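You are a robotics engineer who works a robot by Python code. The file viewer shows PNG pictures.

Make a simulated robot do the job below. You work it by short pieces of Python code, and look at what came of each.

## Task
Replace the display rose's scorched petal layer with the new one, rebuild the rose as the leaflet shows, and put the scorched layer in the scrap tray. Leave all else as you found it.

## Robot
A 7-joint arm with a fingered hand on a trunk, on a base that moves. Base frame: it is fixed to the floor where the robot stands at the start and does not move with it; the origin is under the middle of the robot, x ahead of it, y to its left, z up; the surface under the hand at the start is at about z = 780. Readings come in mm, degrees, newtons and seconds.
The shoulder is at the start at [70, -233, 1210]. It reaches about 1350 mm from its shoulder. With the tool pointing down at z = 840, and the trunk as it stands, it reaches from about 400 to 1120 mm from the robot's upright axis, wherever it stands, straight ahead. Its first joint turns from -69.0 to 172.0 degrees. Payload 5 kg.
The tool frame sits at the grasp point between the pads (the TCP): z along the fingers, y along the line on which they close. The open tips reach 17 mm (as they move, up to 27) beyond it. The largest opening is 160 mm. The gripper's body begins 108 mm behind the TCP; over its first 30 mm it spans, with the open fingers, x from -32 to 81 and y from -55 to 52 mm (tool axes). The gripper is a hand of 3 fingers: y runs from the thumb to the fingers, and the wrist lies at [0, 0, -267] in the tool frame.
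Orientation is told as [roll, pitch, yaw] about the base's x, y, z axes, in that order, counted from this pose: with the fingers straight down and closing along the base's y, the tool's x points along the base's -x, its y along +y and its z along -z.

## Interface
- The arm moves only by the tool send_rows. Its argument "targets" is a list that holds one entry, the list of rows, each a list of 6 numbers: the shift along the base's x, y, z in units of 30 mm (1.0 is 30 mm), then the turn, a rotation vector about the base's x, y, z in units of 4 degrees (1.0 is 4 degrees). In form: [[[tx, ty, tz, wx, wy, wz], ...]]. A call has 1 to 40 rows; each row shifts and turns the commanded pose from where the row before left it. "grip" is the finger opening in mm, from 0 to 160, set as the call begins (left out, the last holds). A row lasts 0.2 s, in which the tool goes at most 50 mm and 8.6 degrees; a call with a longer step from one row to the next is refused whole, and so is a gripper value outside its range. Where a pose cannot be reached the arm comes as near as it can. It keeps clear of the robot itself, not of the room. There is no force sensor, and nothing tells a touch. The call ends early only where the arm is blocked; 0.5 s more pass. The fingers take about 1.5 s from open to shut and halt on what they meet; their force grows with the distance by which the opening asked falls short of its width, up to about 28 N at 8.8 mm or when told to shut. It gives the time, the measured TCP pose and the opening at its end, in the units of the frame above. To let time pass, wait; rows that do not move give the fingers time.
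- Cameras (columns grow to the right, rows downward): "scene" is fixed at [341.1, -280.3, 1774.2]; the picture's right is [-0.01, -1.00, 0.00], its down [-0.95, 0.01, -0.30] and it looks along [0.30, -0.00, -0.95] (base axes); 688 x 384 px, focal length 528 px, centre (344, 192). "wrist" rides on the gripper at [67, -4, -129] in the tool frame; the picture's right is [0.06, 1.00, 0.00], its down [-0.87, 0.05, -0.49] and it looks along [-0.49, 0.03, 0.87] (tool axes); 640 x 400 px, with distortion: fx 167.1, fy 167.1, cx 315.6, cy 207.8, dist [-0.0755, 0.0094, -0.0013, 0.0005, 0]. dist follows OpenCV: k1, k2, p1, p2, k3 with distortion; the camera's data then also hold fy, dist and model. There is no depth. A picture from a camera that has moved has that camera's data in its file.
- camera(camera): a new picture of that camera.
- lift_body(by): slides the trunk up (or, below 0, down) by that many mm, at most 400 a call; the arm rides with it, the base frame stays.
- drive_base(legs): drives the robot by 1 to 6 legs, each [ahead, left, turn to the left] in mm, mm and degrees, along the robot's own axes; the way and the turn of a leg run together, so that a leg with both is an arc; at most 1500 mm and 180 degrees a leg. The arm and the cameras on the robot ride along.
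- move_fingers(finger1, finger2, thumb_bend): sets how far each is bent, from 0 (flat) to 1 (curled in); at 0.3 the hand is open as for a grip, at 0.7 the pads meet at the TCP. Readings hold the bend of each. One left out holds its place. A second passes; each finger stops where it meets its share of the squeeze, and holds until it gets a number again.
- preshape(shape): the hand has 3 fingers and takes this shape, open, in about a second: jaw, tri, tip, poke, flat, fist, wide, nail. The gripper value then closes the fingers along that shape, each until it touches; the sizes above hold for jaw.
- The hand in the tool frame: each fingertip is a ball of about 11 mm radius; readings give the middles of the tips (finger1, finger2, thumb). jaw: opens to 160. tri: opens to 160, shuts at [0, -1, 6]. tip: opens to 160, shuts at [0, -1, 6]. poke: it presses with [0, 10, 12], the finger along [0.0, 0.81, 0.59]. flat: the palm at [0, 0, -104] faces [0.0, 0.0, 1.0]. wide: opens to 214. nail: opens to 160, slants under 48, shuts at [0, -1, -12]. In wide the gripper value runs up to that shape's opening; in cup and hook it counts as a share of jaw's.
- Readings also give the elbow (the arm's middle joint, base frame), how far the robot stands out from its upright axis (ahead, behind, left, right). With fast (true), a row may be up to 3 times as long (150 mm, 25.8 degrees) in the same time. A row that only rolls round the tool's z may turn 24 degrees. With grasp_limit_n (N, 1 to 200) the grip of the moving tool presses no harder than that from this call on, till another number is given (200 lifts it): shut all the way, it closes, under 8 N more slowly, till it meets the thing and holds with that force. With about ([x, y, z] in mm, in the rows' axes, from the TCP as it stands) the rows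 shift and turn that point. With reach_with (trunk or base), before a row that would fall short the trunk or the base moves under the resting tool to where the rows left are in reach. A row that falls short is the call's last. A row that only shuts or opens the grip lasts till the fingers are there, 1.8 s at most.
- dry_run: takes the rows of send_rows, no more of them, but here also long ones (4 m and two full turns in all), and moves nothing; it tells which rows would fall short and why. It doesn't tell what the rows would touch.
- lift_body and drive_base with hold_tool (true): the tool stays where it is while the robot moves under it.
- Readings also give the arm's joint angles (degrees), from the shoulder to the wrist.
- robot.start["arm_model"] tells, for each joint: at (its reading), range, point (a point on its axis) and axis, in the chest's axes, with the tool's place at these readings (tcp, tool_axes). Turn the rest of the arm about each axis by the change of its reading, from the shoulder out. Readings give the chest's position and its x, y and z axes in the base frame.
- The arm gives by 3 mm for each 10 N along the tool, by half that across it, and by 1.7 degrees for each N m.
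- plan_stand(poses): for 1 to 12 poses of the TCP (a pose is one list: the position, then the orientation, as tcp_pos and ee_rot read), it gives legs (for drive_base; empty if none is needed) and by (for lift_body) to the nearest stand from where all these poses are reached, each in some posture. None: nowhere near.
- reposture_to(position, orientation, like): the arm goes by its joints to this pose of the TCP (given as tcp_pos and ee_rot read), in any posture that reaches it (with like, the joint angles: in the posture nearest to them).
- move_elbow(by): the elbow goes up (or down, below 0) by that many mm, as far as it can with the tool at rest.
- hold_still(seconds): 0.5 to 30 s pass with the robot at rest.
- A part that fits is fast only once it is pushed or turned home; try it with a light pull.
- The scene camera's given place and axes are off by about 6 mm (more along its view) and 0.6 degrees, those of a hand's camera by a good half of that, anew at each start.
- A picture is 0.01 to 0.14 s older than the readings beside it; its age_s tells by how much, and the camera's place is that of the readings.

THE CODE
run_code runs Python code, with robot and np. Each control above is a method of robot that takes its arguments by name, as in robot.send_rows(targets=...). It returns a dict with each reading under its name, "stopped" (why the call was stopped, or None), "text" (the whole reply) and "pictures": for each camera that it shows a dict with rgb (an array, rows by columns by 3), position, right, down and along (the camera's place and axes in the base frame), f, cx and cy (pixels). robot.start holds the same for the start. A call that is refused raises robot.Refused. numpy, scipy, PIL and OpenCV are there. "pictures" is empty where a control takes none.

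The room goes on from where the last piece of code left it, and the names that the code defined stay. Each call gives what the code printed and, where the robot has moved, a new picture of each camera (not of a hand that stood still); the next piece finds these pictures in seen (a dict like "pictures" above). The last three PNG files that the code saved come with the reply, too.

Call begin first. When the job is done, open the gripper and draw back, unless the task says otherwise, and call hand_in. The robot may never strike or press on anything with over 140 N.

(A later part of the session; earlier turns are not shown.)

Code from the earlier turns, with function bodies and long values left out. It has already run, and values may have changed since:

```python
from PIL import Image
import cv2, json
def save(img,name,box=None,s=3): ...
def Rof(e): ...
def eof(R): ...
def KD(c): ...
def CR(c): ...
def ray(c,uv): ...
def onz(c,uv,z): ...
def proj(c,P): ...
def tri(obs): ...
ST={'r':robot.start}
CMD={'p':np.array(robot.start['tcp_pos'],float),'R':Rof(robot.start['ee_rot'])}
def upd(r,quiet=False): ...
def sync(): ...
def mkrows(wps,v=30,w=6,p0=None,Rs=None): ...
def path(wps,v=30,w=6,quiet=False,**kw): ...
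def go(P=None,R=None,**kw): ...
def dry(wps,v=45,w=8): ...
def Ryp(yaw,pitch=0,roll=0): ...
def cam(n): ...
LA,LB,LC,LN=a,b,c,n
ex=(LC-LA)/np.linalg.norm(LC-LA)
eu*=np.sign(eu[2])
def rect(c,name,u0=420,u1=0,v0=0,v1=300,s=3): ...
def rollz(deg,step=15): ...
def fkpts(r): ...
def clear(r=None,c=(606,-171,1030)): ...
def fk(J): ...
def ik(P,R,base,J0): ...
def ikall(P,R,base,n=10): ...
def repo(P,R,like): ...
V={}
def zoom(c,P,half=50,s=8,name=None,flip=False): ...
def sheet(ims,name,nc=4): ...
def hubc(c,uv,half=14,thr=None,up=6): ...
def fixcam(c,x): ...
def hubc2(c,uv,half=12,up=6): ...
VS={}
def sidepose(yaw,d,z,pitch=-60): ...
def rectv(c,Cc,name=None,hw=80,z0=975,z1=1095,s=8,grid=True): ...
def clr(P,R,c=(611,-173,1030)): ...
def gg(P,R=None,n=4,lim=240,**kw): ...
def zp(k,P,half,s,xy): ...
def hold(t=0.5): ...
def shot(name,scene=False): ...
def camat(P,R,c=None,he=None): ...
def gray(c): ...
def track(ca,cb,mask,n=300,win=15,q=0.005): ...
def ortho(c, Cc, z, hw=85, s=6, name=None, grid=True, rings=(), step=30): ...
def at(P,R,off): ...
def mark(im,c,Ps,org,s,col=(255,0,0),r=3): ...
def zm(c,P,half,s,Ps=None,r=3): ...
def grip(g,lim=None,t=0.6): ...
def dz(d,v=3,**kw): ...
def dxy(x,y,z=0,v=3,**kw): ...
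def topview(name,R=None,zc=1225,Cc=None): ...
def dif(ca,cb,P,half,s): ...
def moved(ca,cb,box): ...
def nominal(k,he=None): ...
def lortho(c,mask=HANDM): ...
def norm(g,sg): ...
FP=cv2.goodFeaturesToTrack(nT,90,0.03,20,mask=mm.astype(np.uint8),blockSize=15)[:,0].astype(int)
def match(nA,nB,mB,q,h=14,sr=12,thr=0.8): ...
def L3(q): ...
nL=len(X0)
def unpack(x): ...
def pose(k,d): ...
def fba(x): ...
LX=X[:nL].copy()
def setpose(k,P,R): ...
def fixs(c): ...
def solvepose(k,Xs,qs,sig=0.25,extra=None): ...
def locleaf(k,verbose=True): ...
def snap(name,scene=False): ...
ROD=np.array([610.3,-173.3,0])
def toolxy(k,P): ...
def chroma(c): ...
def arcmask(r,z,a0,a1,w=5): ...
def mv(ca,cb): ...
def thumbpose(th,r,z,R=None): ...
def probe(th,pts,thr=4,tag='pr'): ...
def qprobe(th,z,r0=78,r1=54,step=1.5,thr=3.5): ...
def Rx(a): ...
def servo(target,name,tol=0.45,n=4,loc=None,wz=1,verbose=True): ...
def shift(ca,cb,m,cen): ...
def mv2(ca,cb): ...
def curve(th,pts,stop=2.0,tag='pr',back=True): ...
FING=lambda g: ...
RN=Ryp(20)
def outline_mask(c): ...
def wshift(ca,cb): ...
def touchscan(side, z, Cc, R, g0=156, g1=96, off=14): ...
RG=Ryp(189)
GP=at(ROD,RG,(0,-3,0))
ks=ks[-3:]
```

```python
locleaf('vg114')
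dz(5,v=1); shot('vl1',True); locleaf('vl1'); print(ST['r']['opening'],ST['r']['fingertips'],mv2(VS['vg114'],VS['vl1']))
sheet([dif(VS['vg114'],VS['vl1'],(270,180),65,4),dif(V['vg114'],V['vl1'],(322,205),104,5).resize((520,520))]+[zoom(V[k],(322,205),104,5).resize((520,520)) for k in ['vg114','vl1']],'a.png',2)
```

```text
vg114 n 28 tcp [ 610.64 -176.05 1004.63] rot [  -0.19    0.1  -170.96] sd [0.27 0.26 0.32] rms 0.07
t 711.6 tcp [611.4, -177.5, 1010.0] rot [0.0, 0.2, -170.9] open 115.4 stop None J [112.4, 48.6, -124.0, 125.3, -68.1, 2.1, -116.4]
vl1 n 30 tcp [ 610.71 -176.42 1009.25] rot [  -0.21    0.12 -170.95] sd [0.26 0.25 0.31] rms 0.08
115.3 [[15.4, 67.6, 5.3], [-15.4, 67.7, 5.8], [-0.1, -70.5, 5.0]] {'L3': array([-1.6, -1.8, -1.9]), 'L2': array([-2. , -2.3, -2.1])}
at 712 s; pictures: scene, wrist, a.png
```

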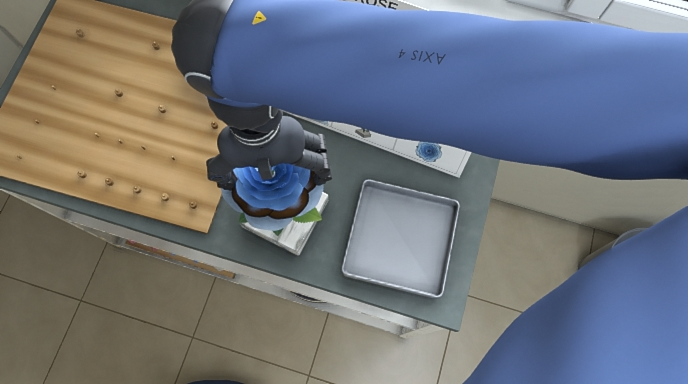

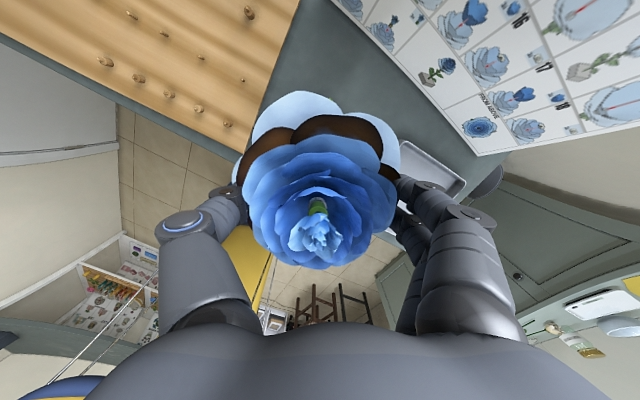

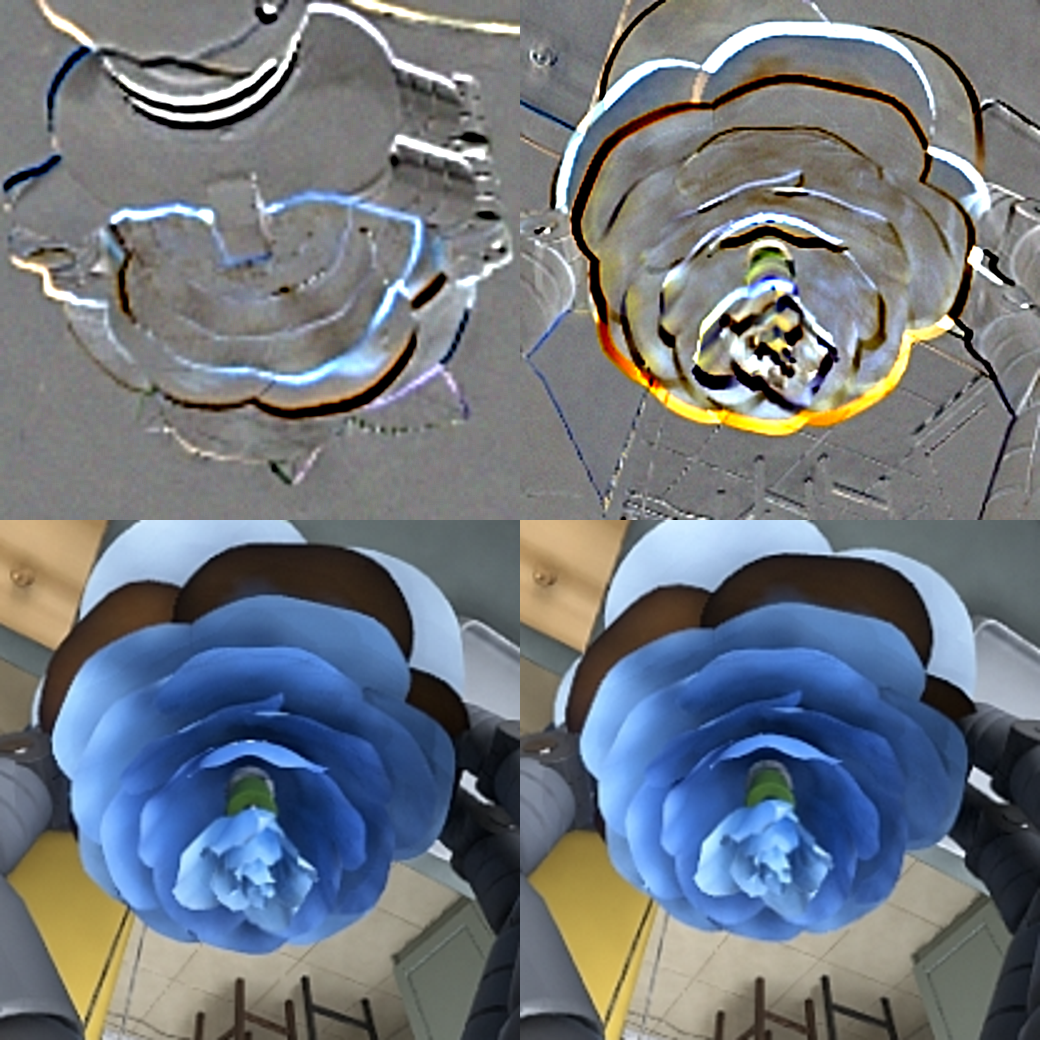

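```python
dz(-5,v=1); grip(140,200); dz(8,v=2); shot('v9',True); print(mv2(VS['v0'],VS['v9']))
# super-resolve step 20 from all views that see it
LU2,LV2=np.meshgrid(np.arange(400,255,-1/8),np.arange(80,0,-1/8)); Pp=(LA+LU2[...,None]*ex+LV2[...,None]*eu)
A=np.c_[np.ones(nL),(np.array([L3(q) for q in FP])-LA)@np.c_[ex,eu]]; Cf=np.linalg.lstsq(A,LX,rcond=None)[0]
Pp=Cf[0]+LU2[...,None]*Cf[1]+LV2[...,None]*Cf[2]
ims=[]
for k in ['b1','b2','c6','w0','p0','c4']:
    c=V[k]; uv=proj(c,Pp.reshape(-1,3)).reshape(*LU2.shape,2).astype(np.float32); ims.append(Image.fromarray(cv2.remap(c['rgb'],uv[...,0],uv[...,1],cv2.INTER_CUBIC)).resize((725,400)))
sheet(ims,'a.png',2)
```

```text
t 714.5 tcp [610.8, -176.5, 1005.7] rot [-0.1, 0.3, -170.9] open 114.3 stop None J [112.0, 48.5, -124.0, 125.2, -67.9, 1.8, -116.4]
grip 140 -> 140.0 [0.35, 0.35, 0.35] [[15.0, 79.7, 5.5], [-15.2, 80.5, 6.6], [0.0, -81.7, 5.6]] [612.1, -177.3, 1003.4] [-0.1, 0.2, -170.9]
t 717.6 tcp [611.1, -177.3, 1012.9] rot [-0.1, 0.2, -170.9] open 140.0 stop None J [112.5, 48.6, -123.6, 125.4, -68.4, 2.4, -116.2]
{'L3': array([ 0.3, -0.1,  2.7]), 'L2': array([-0.4,  0.3,  0.6])}
at 718 s; pictures: scene, wrist, a.png
```

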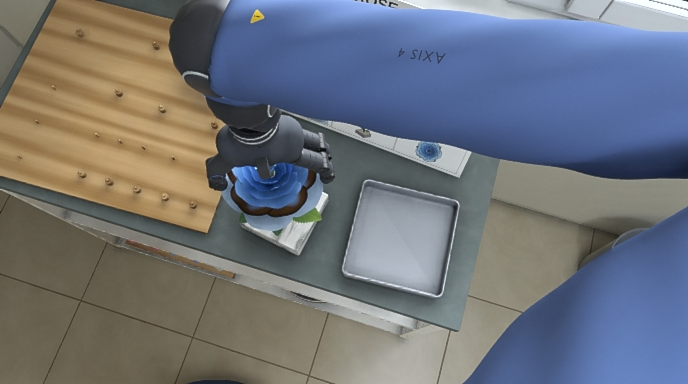

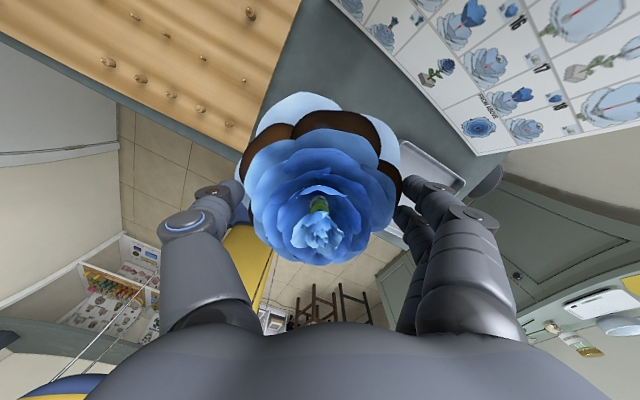

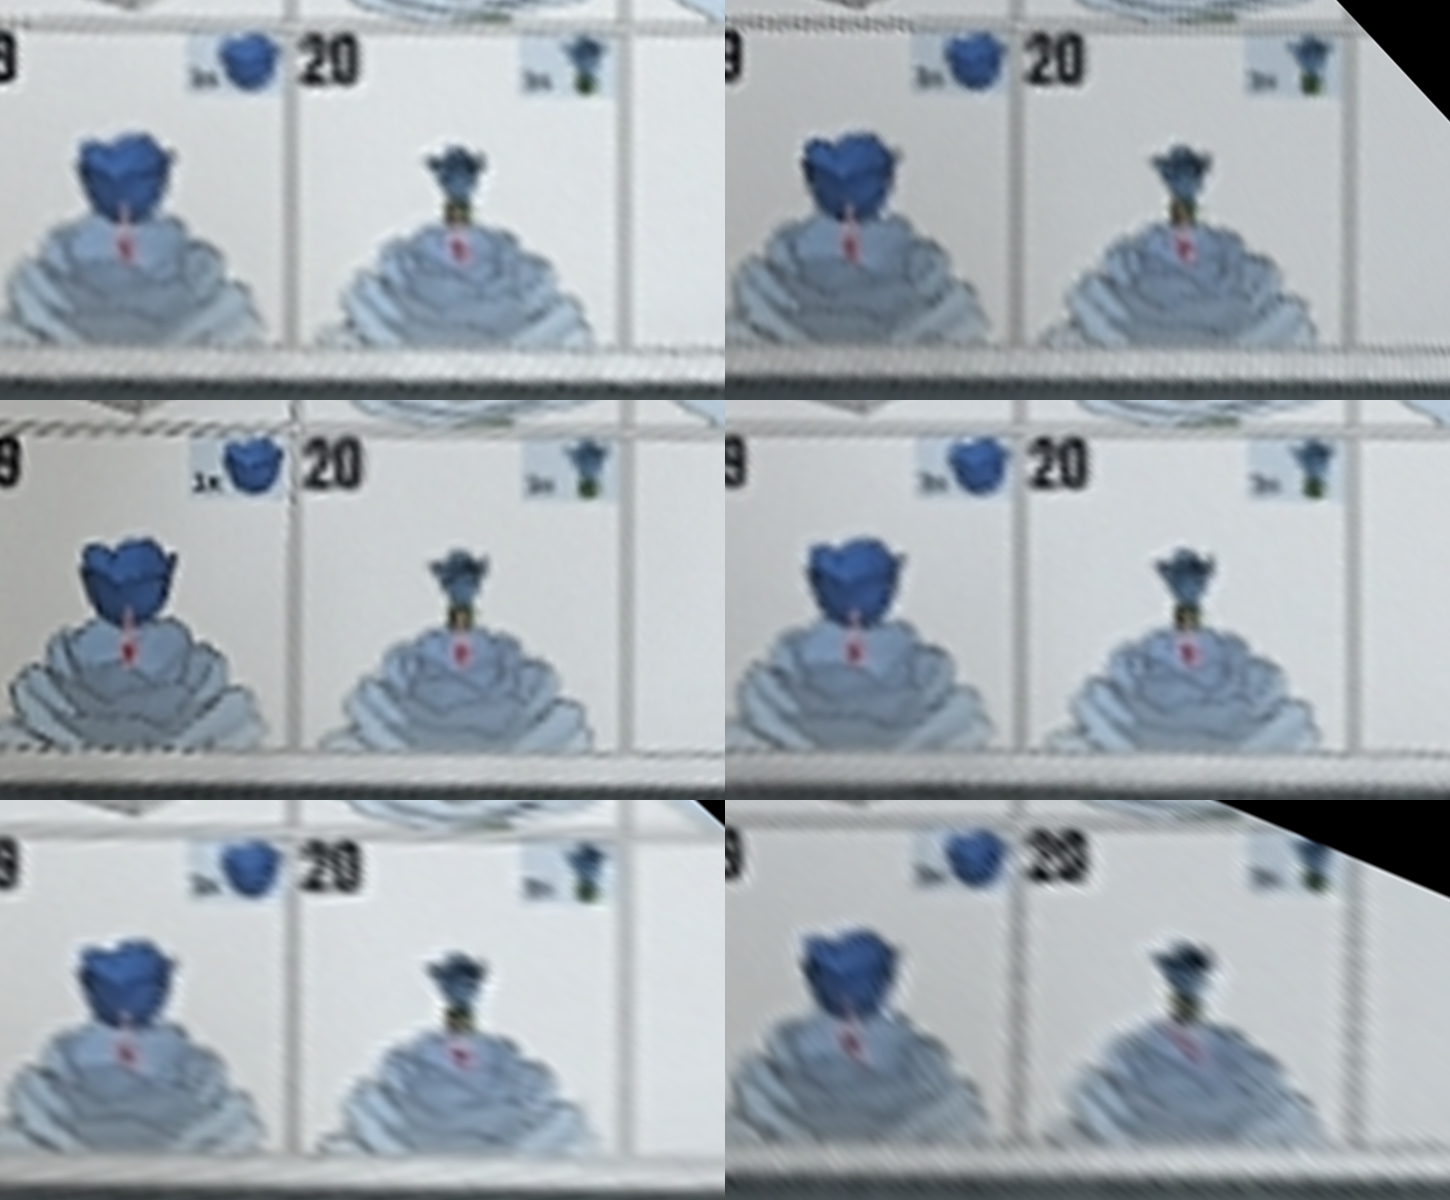

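```python
RG=Ryp(189)@Rx(2.0); GP=at(ROD,Ryp(189),(0,-1,0))
print([(GP+[0,0,1002.5]+RG@f).round(1) for f in FING(118)])
go(GP+[0,0,1011],RG,v=2); servo(GP+[0,0,1010],'v0',n=3,wz=0)
grip(130); dz(1002.5-V['v0']['tcp'][2],v=2); shot('v1',True); locleaf('v1'); print(mv2(VS['v0'],VS['v1'])); ks=[]
for g,l in [(121,4),(100,4),(100,10)]:
    r=grip(g,l); k='vg%d_%d'%(g,l); shot(k,True); ks.append(k); print(mv2(VS['v1'],VS[k]))
sheet([dif(VS['v1'],VS[k],(270,180),65,4) for k in ks]+[zoom(V[k],(322,205),104,5).resize((520,520)) for k in ks],'a.png',len(ks))
```

```text
[array([ 636.1, -240.3,  993.8]), array([ 606.5, -245. ,  993.8]), array([ 599.3, -103.7, 1000.3])]
t 718.8 tcp [610.4, -175.1, 1011.7] rot [-2.1, -0.1, -170.8] open 140.0 stop None J [112.1, 49.7, -123.3, 125.1, -67.3, 3.3, -117.4]
v0 tcp [ 610.73 -174.   1010.51] err [-0.27 -0.29 -0.  ] it 2 rot [  -2.19   -0.2  -170.97]
grip 130 -> 128.2 [0.38, 0.38, 0.38] [[14.7, 74.9, 6.0], [-14.7, 75.1, 6.2], [-0.2, -77.2, 4.7]] [609.9, -174.7, 1011.0] [-2.1, -0.2, -170.8]
t 724.9 tcp [611.9, -176.2, 1002.1] rot [-2.1, -0.2, -170.8] open 128.2 stop None J [111.4, 49.8, -123.5, 124.7, -67.0, 2.8, -117.9]
v1 n 26 tcp [ 611.24 -174.94 1003.09] rot [  -2.17   -0.18 -170.97] sd [0.27 0.27 0.32] rms 0.11
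{'L3': array([-0.1,  0.4, -0.3]), 'L2': array([-0.1,  0.2, -0.4])}
grip 121 -> 127.6 [0.38, 0.38, 0.38] [[15.1, 74.7, 6.1], [-15.1, 75.3, 5.8], [0.0, -75.0, 4.4]] [611.9, -176.0, 1002.5] [-2.2, -0.2, -170.8]
{'L3': array([-0.2, -0.1, -0.7]), 'L2': array([-0.2, -0. , -0.1])}
grip 100 -> 127.6 [0.38, 0.38, 0.38] [[15.1, 74.7, 6.1], [-15.1, 75.3, 5.8], [0.0, -75.0, 4.4]] [611.9, -176.0, 1002.5] [-2.2, -0.2, -170.8]
{'L3': array([-0.2, -0.1, -0.8]), 'L2': array([-0.2, -0. , -0.1])}
grip 100 -> 126.7 [0.39, 0.38, 0.39] [[14.9, 72.8, 6.6], [-15.4, 74.2, 6.9], [0.0, -75.0, 4.4]] [611.8, -176.0, 1004.6] [-2.2, -0.2, -170.8]
{'L3': array([-0. , -0.5, -0.7]), 'L2': array([-0.1, -0.4, -0.4])}
at 731 s; pictures: scene, wrist, a.png
```

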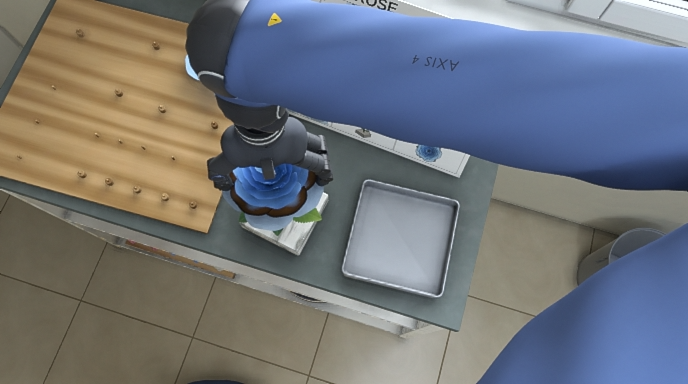

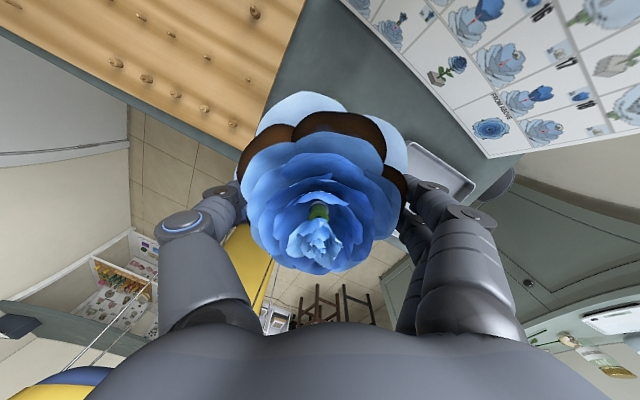

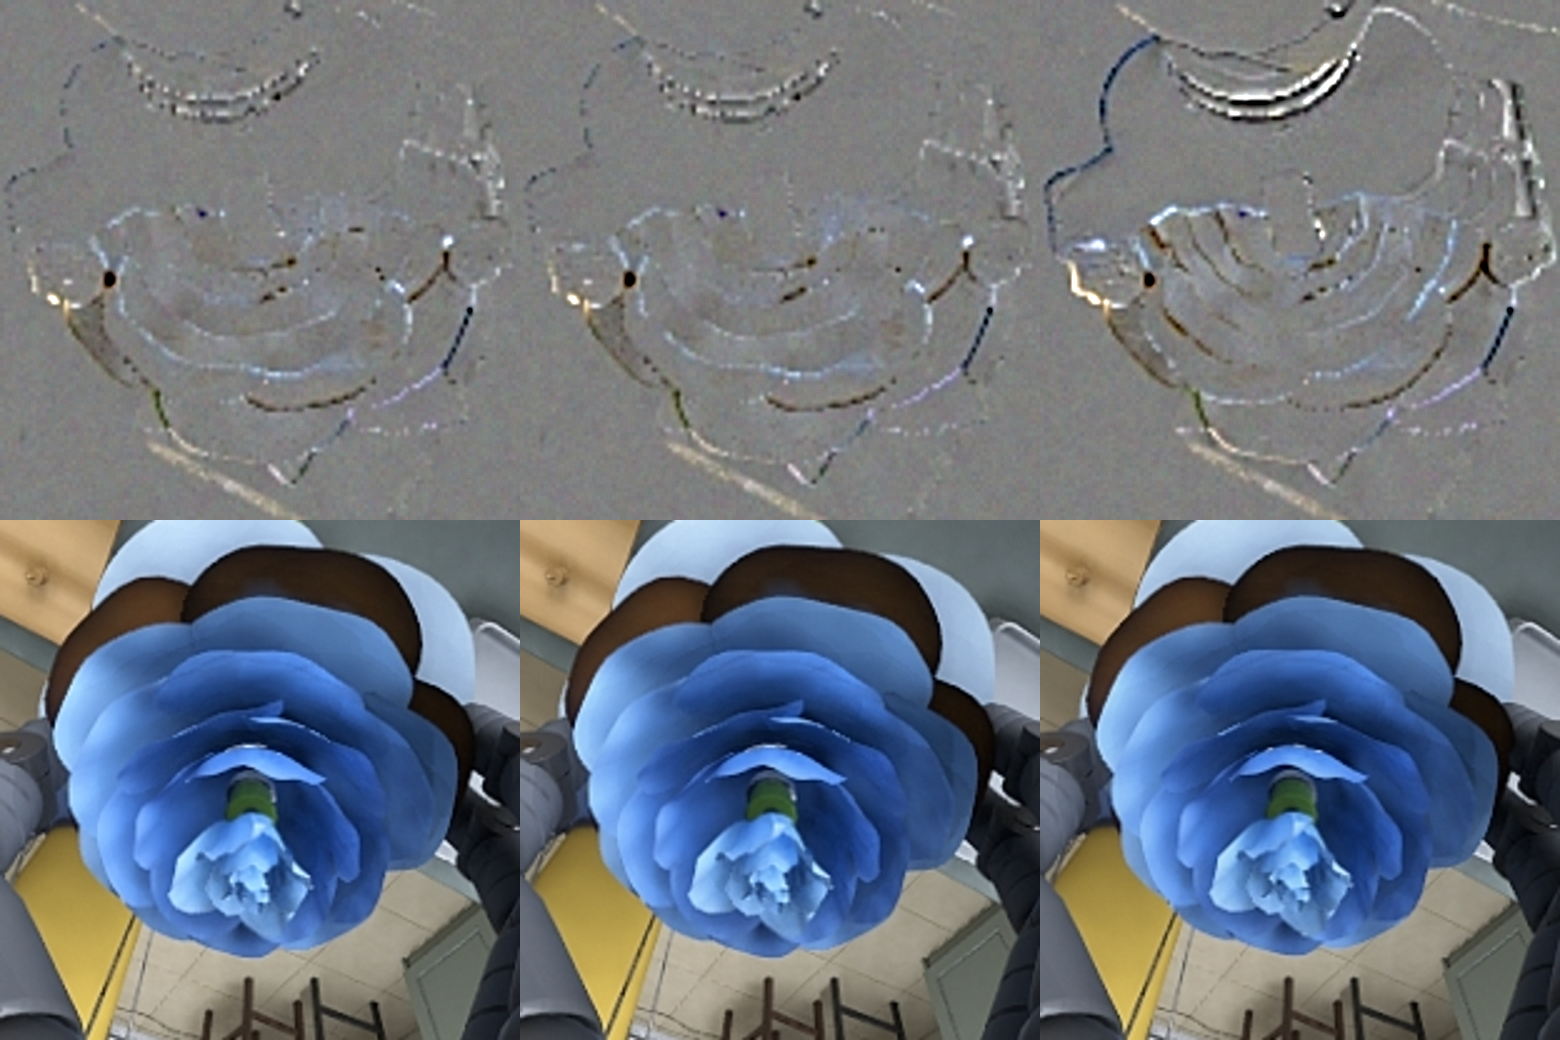

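```python
def budpos(k):
    # shift of the bud's top in the hand picture against v1, in px
    a=norm(gray(V['v1']),0.8);b=norm(gray(V[k]),0.8); return match(a,b,np.ones((400,640),bool),(316,240),h=14,sr=14,thr=0.3)
ks=[]
for i in range(3):
    dz(2,v=1,quiet=True); k='vl%d'%i; shot(k,True); locleaf(k,False); ks.append(k); r=ST['r']
    print('cmd z %.1f'%CMD['p'][2],V[k]['tcp'],r['opening'],r['fingertips'],mv2(VS['v1'],VS[k]),budpos(k))
sheet([dif(VS['v1'],VS[k],(270,180),65,4) for k in ks]+[zoom(V[k],(322,205),104,5).resize((520,520)) for k in ks],'a.png',len(ks))
```

```text
cmd z 1005.0 [ 610.55 -174.74 1005.26] 121.9 [[15.3, 71.0, 6.2], [-14.6, 70.4, 7.0], [-0.2, -71.3, 4.8]] {'L3': array([-0.9, -2.9, -1.2]), 'L2': array([-1. , -3.2, -1.3])} [316.52 237.21]
cmd z 1007.0 [ 610.98 -173.84 1006.21] 114.3 [[15.3, 67.7, 6.2], [-15.2, 67.4, 7.1], [0.0, -66.7, 5.9]] {'L3': array([-2.1, -3.3, -0.7]), 'L2': array([-2.5, -3.6, -1. ])} [317.78 236.83]
cmd z 1009.0 [ 610.49 -174.78 1008.1 ] 110.4 [[15.4, 63.7, 7.0], [-15.3, 66.5, 6.1], [0.0, -66.7, 5.9]] {'L3': array([-3.1, -3. , -1.1]), 'L2': array([-3.9, -3.7, -3. ])} [316.39 234.04]
at 736 s; pictures: scene, wrist, a.png
```

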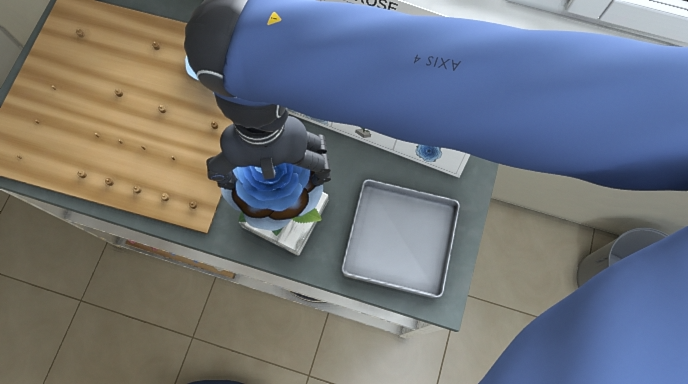

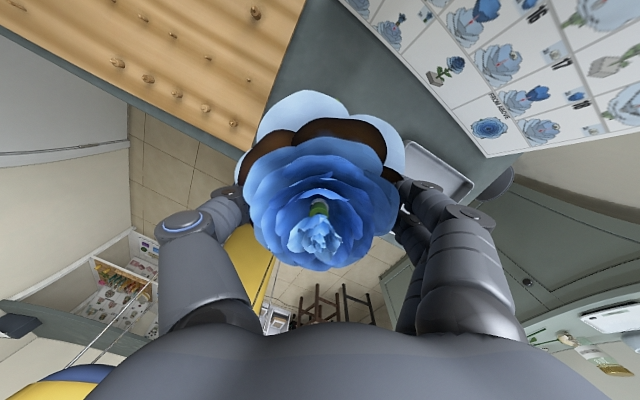

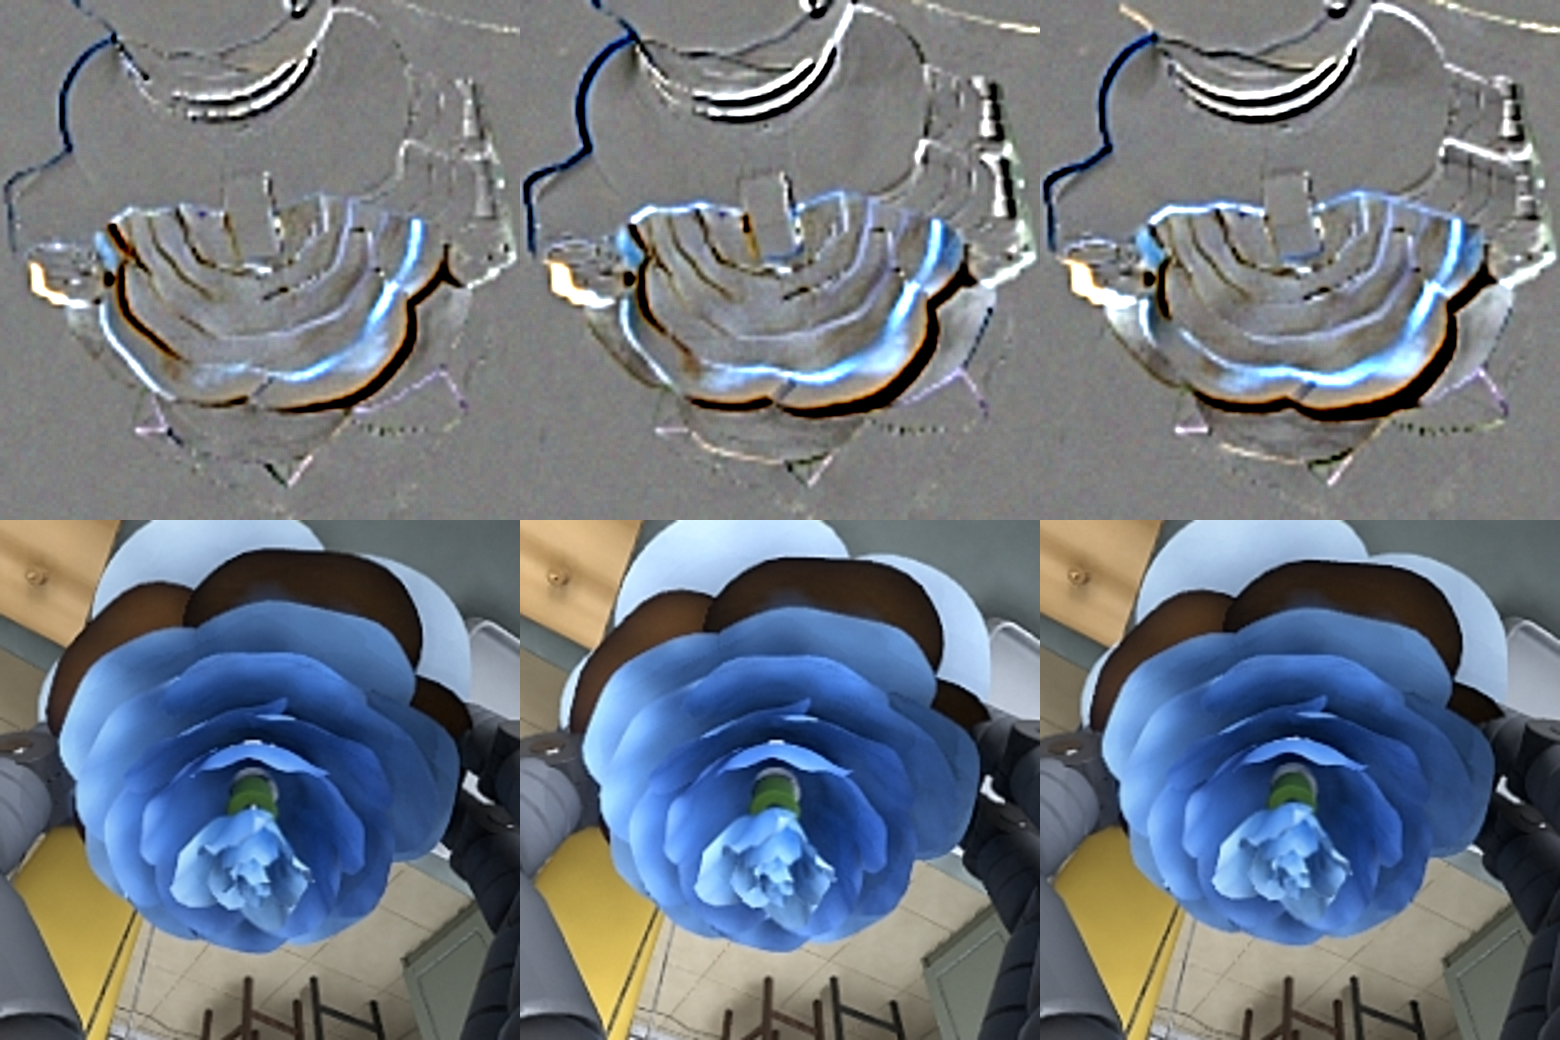

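```python
grip(122,200); dz(-3,v=1); grip(150); dz(85,v=10)
topview('top6',Ryp(170)); locleaf('top6')
ortho(V['top6'],ROD,1012,95,6,'a.png',rings=(74,86))
```

```text
grip 122 -> 122.7 [0.39, 0.4, 0.39] [[14.2, 71.6, 5.8], [-15.0, 71.3, 7.2], [0.0, -72.9, 4.4]] [610.6, -176.6, 1009.4] [-2.2, -0.2, -170.9]
t 741.7 tcp [609.7, -176.2, 1006.8] rot [-2.2, -0.2, -170.9] open 122.7 stop None J [111.5, 49.8, -123.2, 124.8, -67.2, 3.0, -117.8]
grip 150 -> 149.6 [0.32, 0.33, 0.33] [[14.7, 86.3, 5.6], [-15.5, 85.8, 6.0], [-1.0, -87.8, 5.7]] [609.8, -176.3, 1006.7] [-2.2, -0.2, -170.9]
t 745.5 tcp [610.5, -176.9, 1090.9] rot [-2.2, -0.1, -170.9] open 149.6 stop None J [119.2, 50.6, -120.8, 126.4, -71.6, 10.8, -116.5]
t 746.7 tcp [543.3, -170.0, 1094.9] rot [-0.2, -0.1, 170.0] open 149.6 stop None J [120.1, 51.8, -119.4, 135.7, -73.6, 8.9, -89.6]
top6 n 5 tcp [ 543.68 -169.08 1094.03] rot [ -0.25  -0.2  170.09] sd [0.41 0.47 0.53] rms 0.09
at 747 s; pictures: scene, wrist, a.png
```

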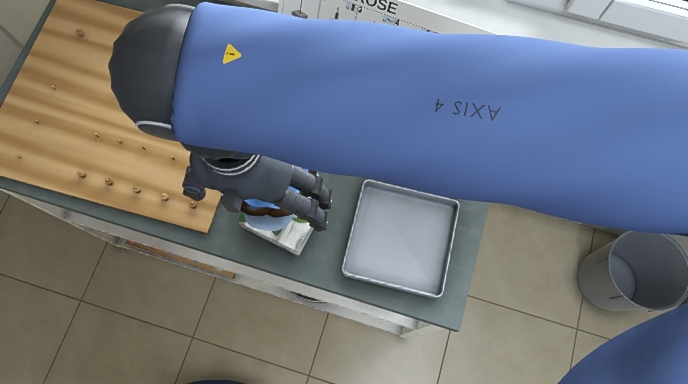

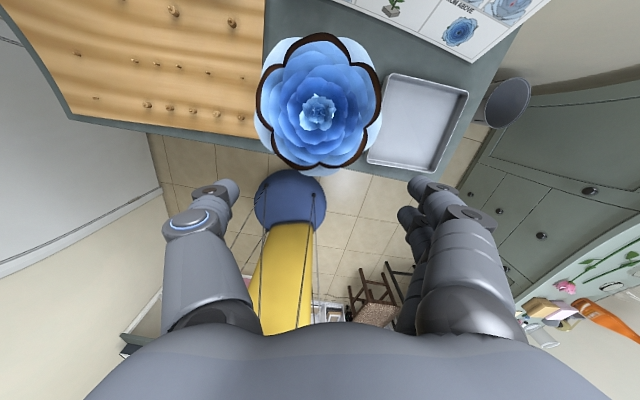

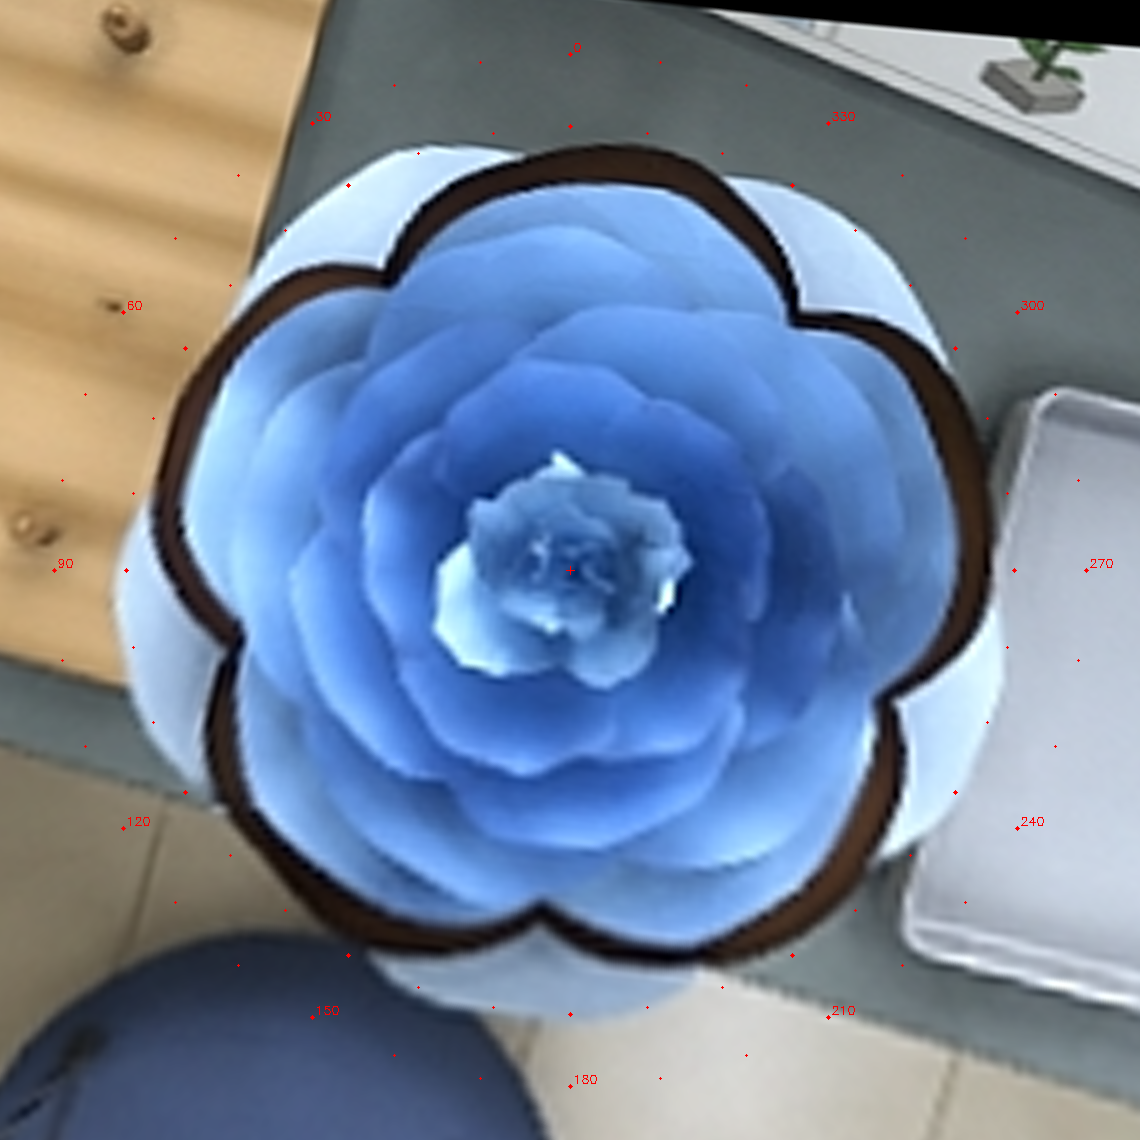

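```python
shot('t7',True)
save(V['t7']['rgb'],'a.png',s=2)
save(VS['t7']['rgb'],'b.png',s=2)
ortho(V['t7'],ROD,1020,hw=95,s=5,name='c.png',rings=(50,62,73))
print(list(V.keys()))
```

```text
['b0', 'b1', 'b2', 'c0', 'c1', 'c2', 'c3', 'c4', 'c5', 'c6', 'c7', 'c8', 'c9', 'c10', 'r0', 'r1', 'r2', 'r3', 'r4', 'r5', 's90', 's130', 's50', 'h_jaw_100', 'h_jaw_50', 'h_jaw_26', 'h_jaw_0', 'h_tri_100', 'h_tri_50', 'h_tri_26', 'h_tri_0', 'h_tip_100', 'h_tip_50', 'h_tip_26', 'h_tip_0', 'h_nail_100', 'h_nail_50', 'h_nail_26', 'h_nail_0', 'p0', 'p1', 'p2', 'p3', 'w0', 'w1', 'w2', 't0', 't1', 't2', 't3', 't4', 't5', 'u0', 'u1', 'u2', 'u3', 'u4', 'u5', 'top0', 'bud_h', 'bud_1', 'bud_2', 'bud_g', 'bud_3', 'bud_4', 'bud_5', 'top1', 'd0', 'd1', 'd2', 'd3', 'd4', 'd5', 'e0', 'e26', 'e22', 'e18', 'f0', 'f1', 'g0', 'g6', 'g9', 'g11', 'g13', 'g15', 'i0', 'i1', 'i2', 'i3', 'i4', 'top2', 'pin_hi', 'pin_lo', 'W1', 'W2', 'W3', 'a0', 'a1036', 'a1033', 'a1031', 'a2', 'ag128', 'ag124', 'ag120', 'a3', 'ag116', 'ag110', 'a4', 'ag106', 'ag101', 'ag96', 'al1', 'ar', 'top3', 'pr0', 'pr', 'top4', 'k0', 'k1', 'k1028', 'k1026', 'k1024', 'kg108', 'kg103', 'kg98', 'kg93', 'kg88', 'kl1', 'm0', 'pre', 'n0', 'n1', 'n2', 'ng136', 'ng130', 'ng124', 'n3', 'ng119', 'ng114', 'nl1', 'nl2', 'ts0', 'ts', 'q0', 'qg124', 'qg119', 'qg114', 'ql1', 'ql2', 'q9', 'top5', 'v0', 'v1', 'vg124', 'vg119', 'vg114', 'vl1', 'v9', 'vg121_4', 'vg100_4', 'vg100_10', 'vl0', 'vl2', 'top6', 't7']
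at 748 s; pictures: scene, wrist, a.png, b.png, c.png
```

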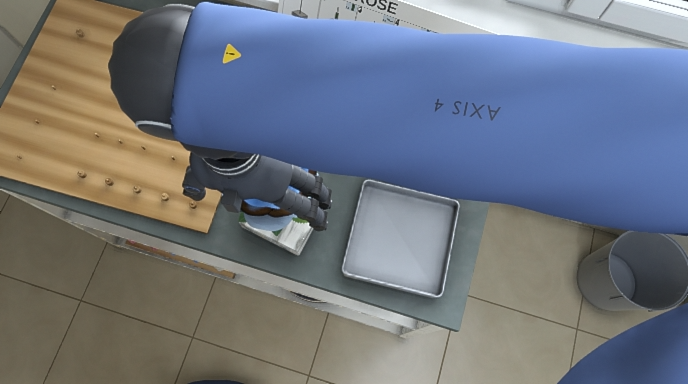

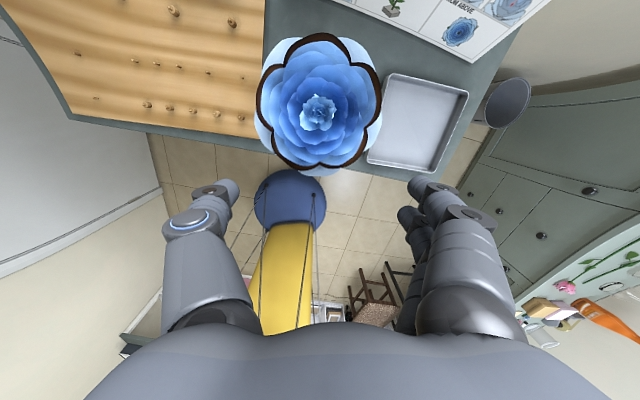

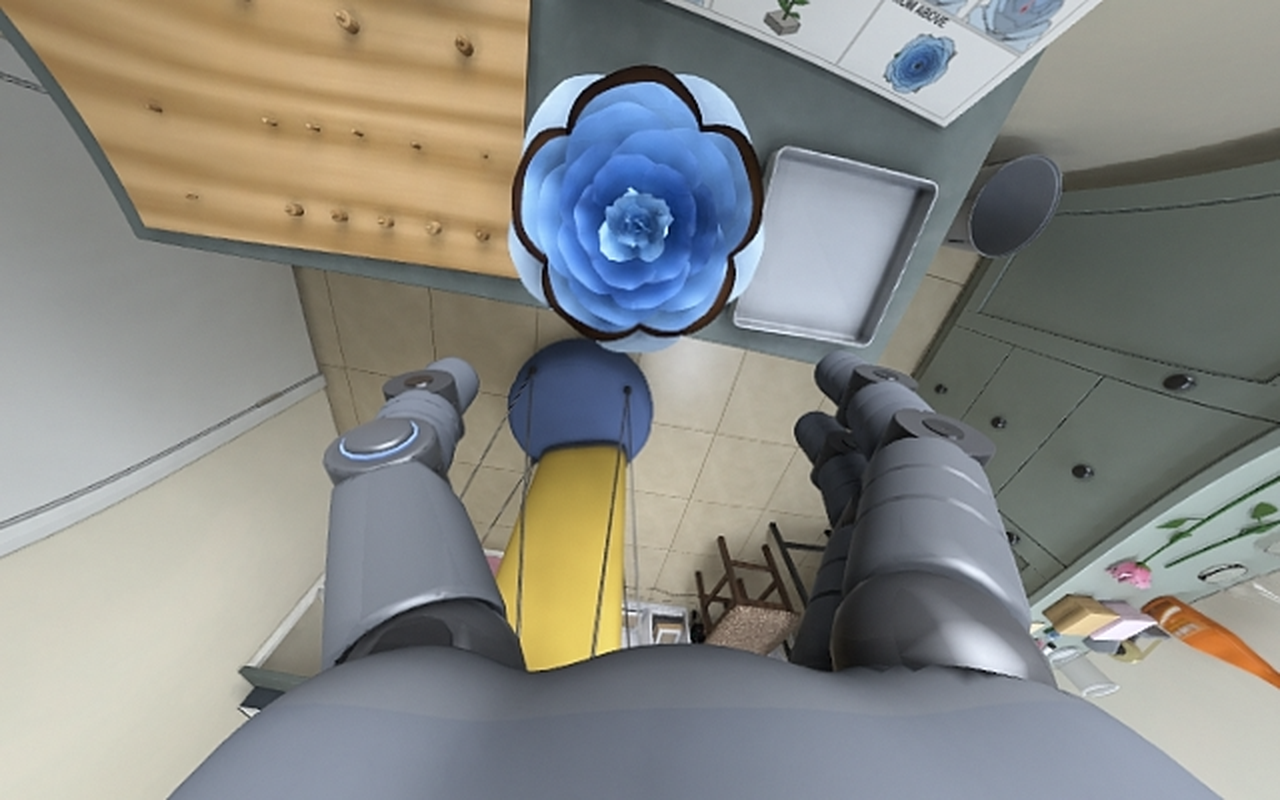

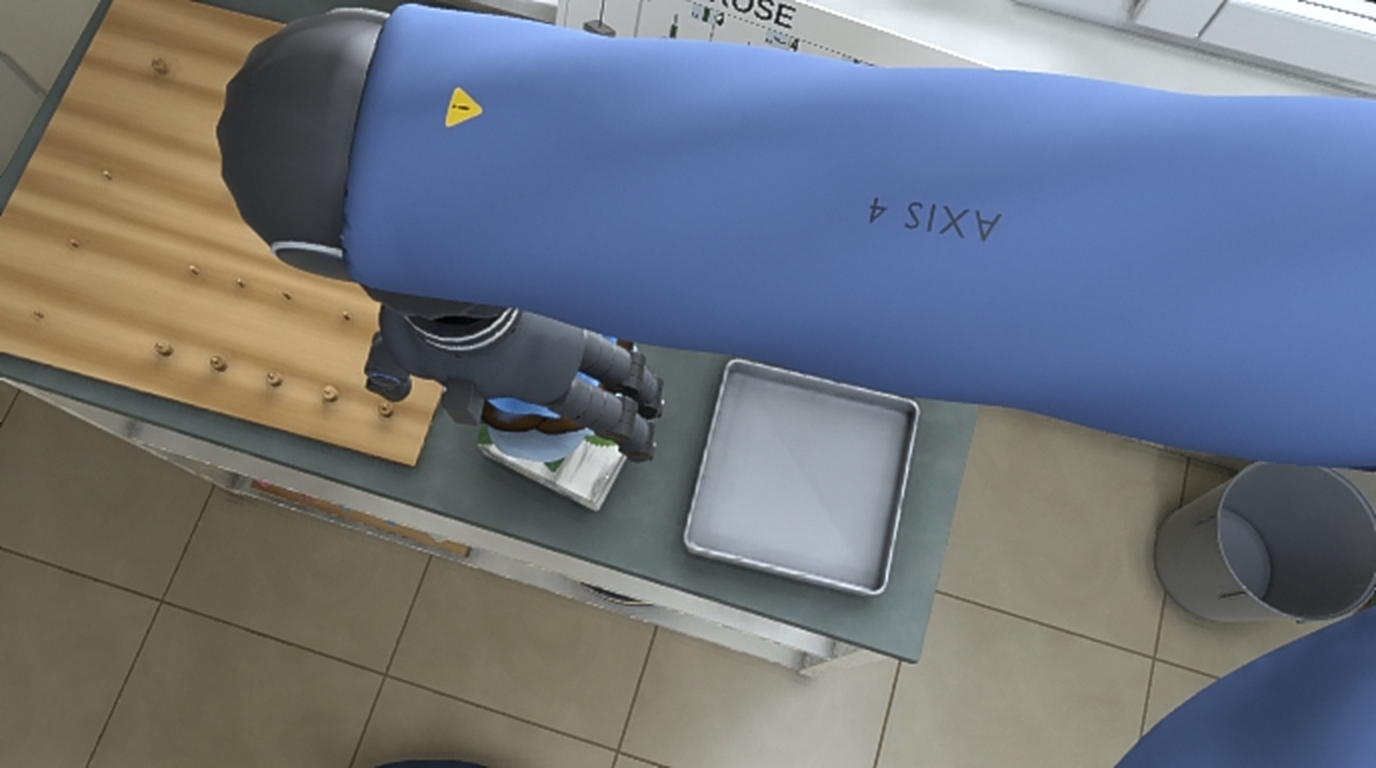

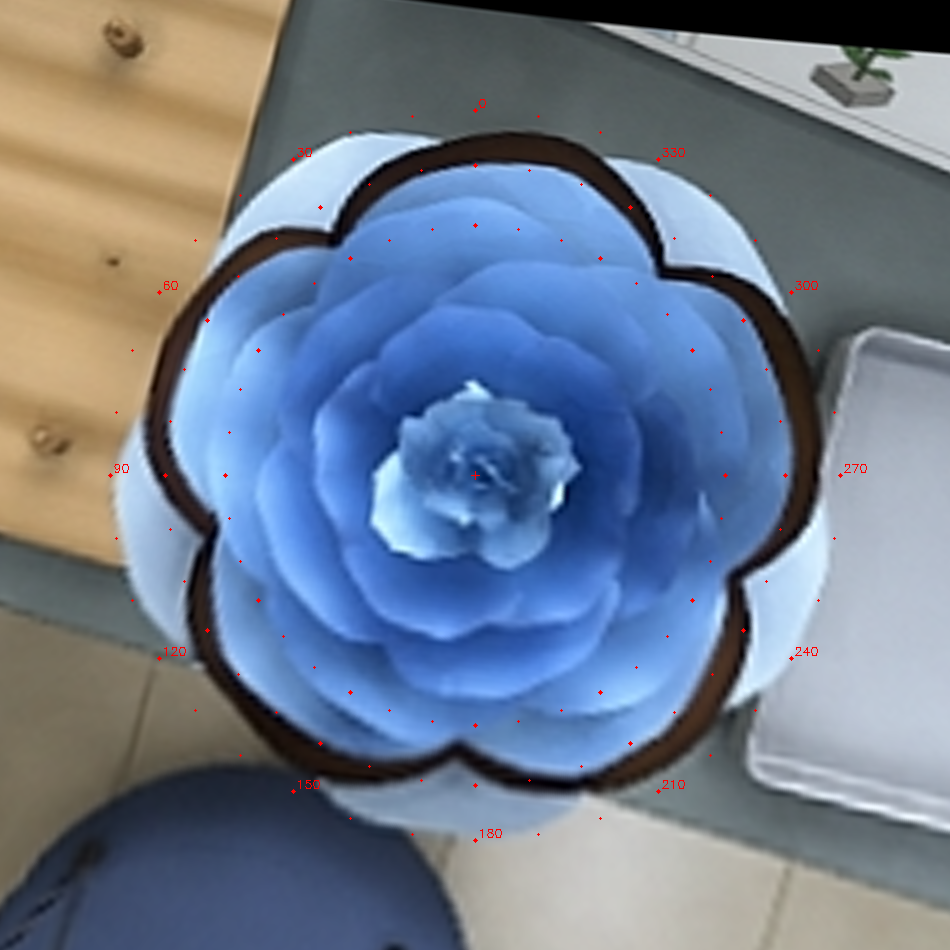

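```python
rectv(V['s90'],ROD,'a.png',hw=85,z0=950,z1=1090,s=8)
import os,glob
print(sorted(glob.glob('*.png')))
ims=[Image.fromarray(V[k]['rgb']) for k in ['c0','c1','c2','c3','c4','c5','c6','c7','c8','c9','c10','s90']]
sheet(ims,'b.png',3)
```

```text
cam [ 616.48 -361.42 1079.39] right [1.   0.03 0.  ]
['a.png', 'b.png', 'c.png']
at 748 s; pictures: a.png, b.png
```

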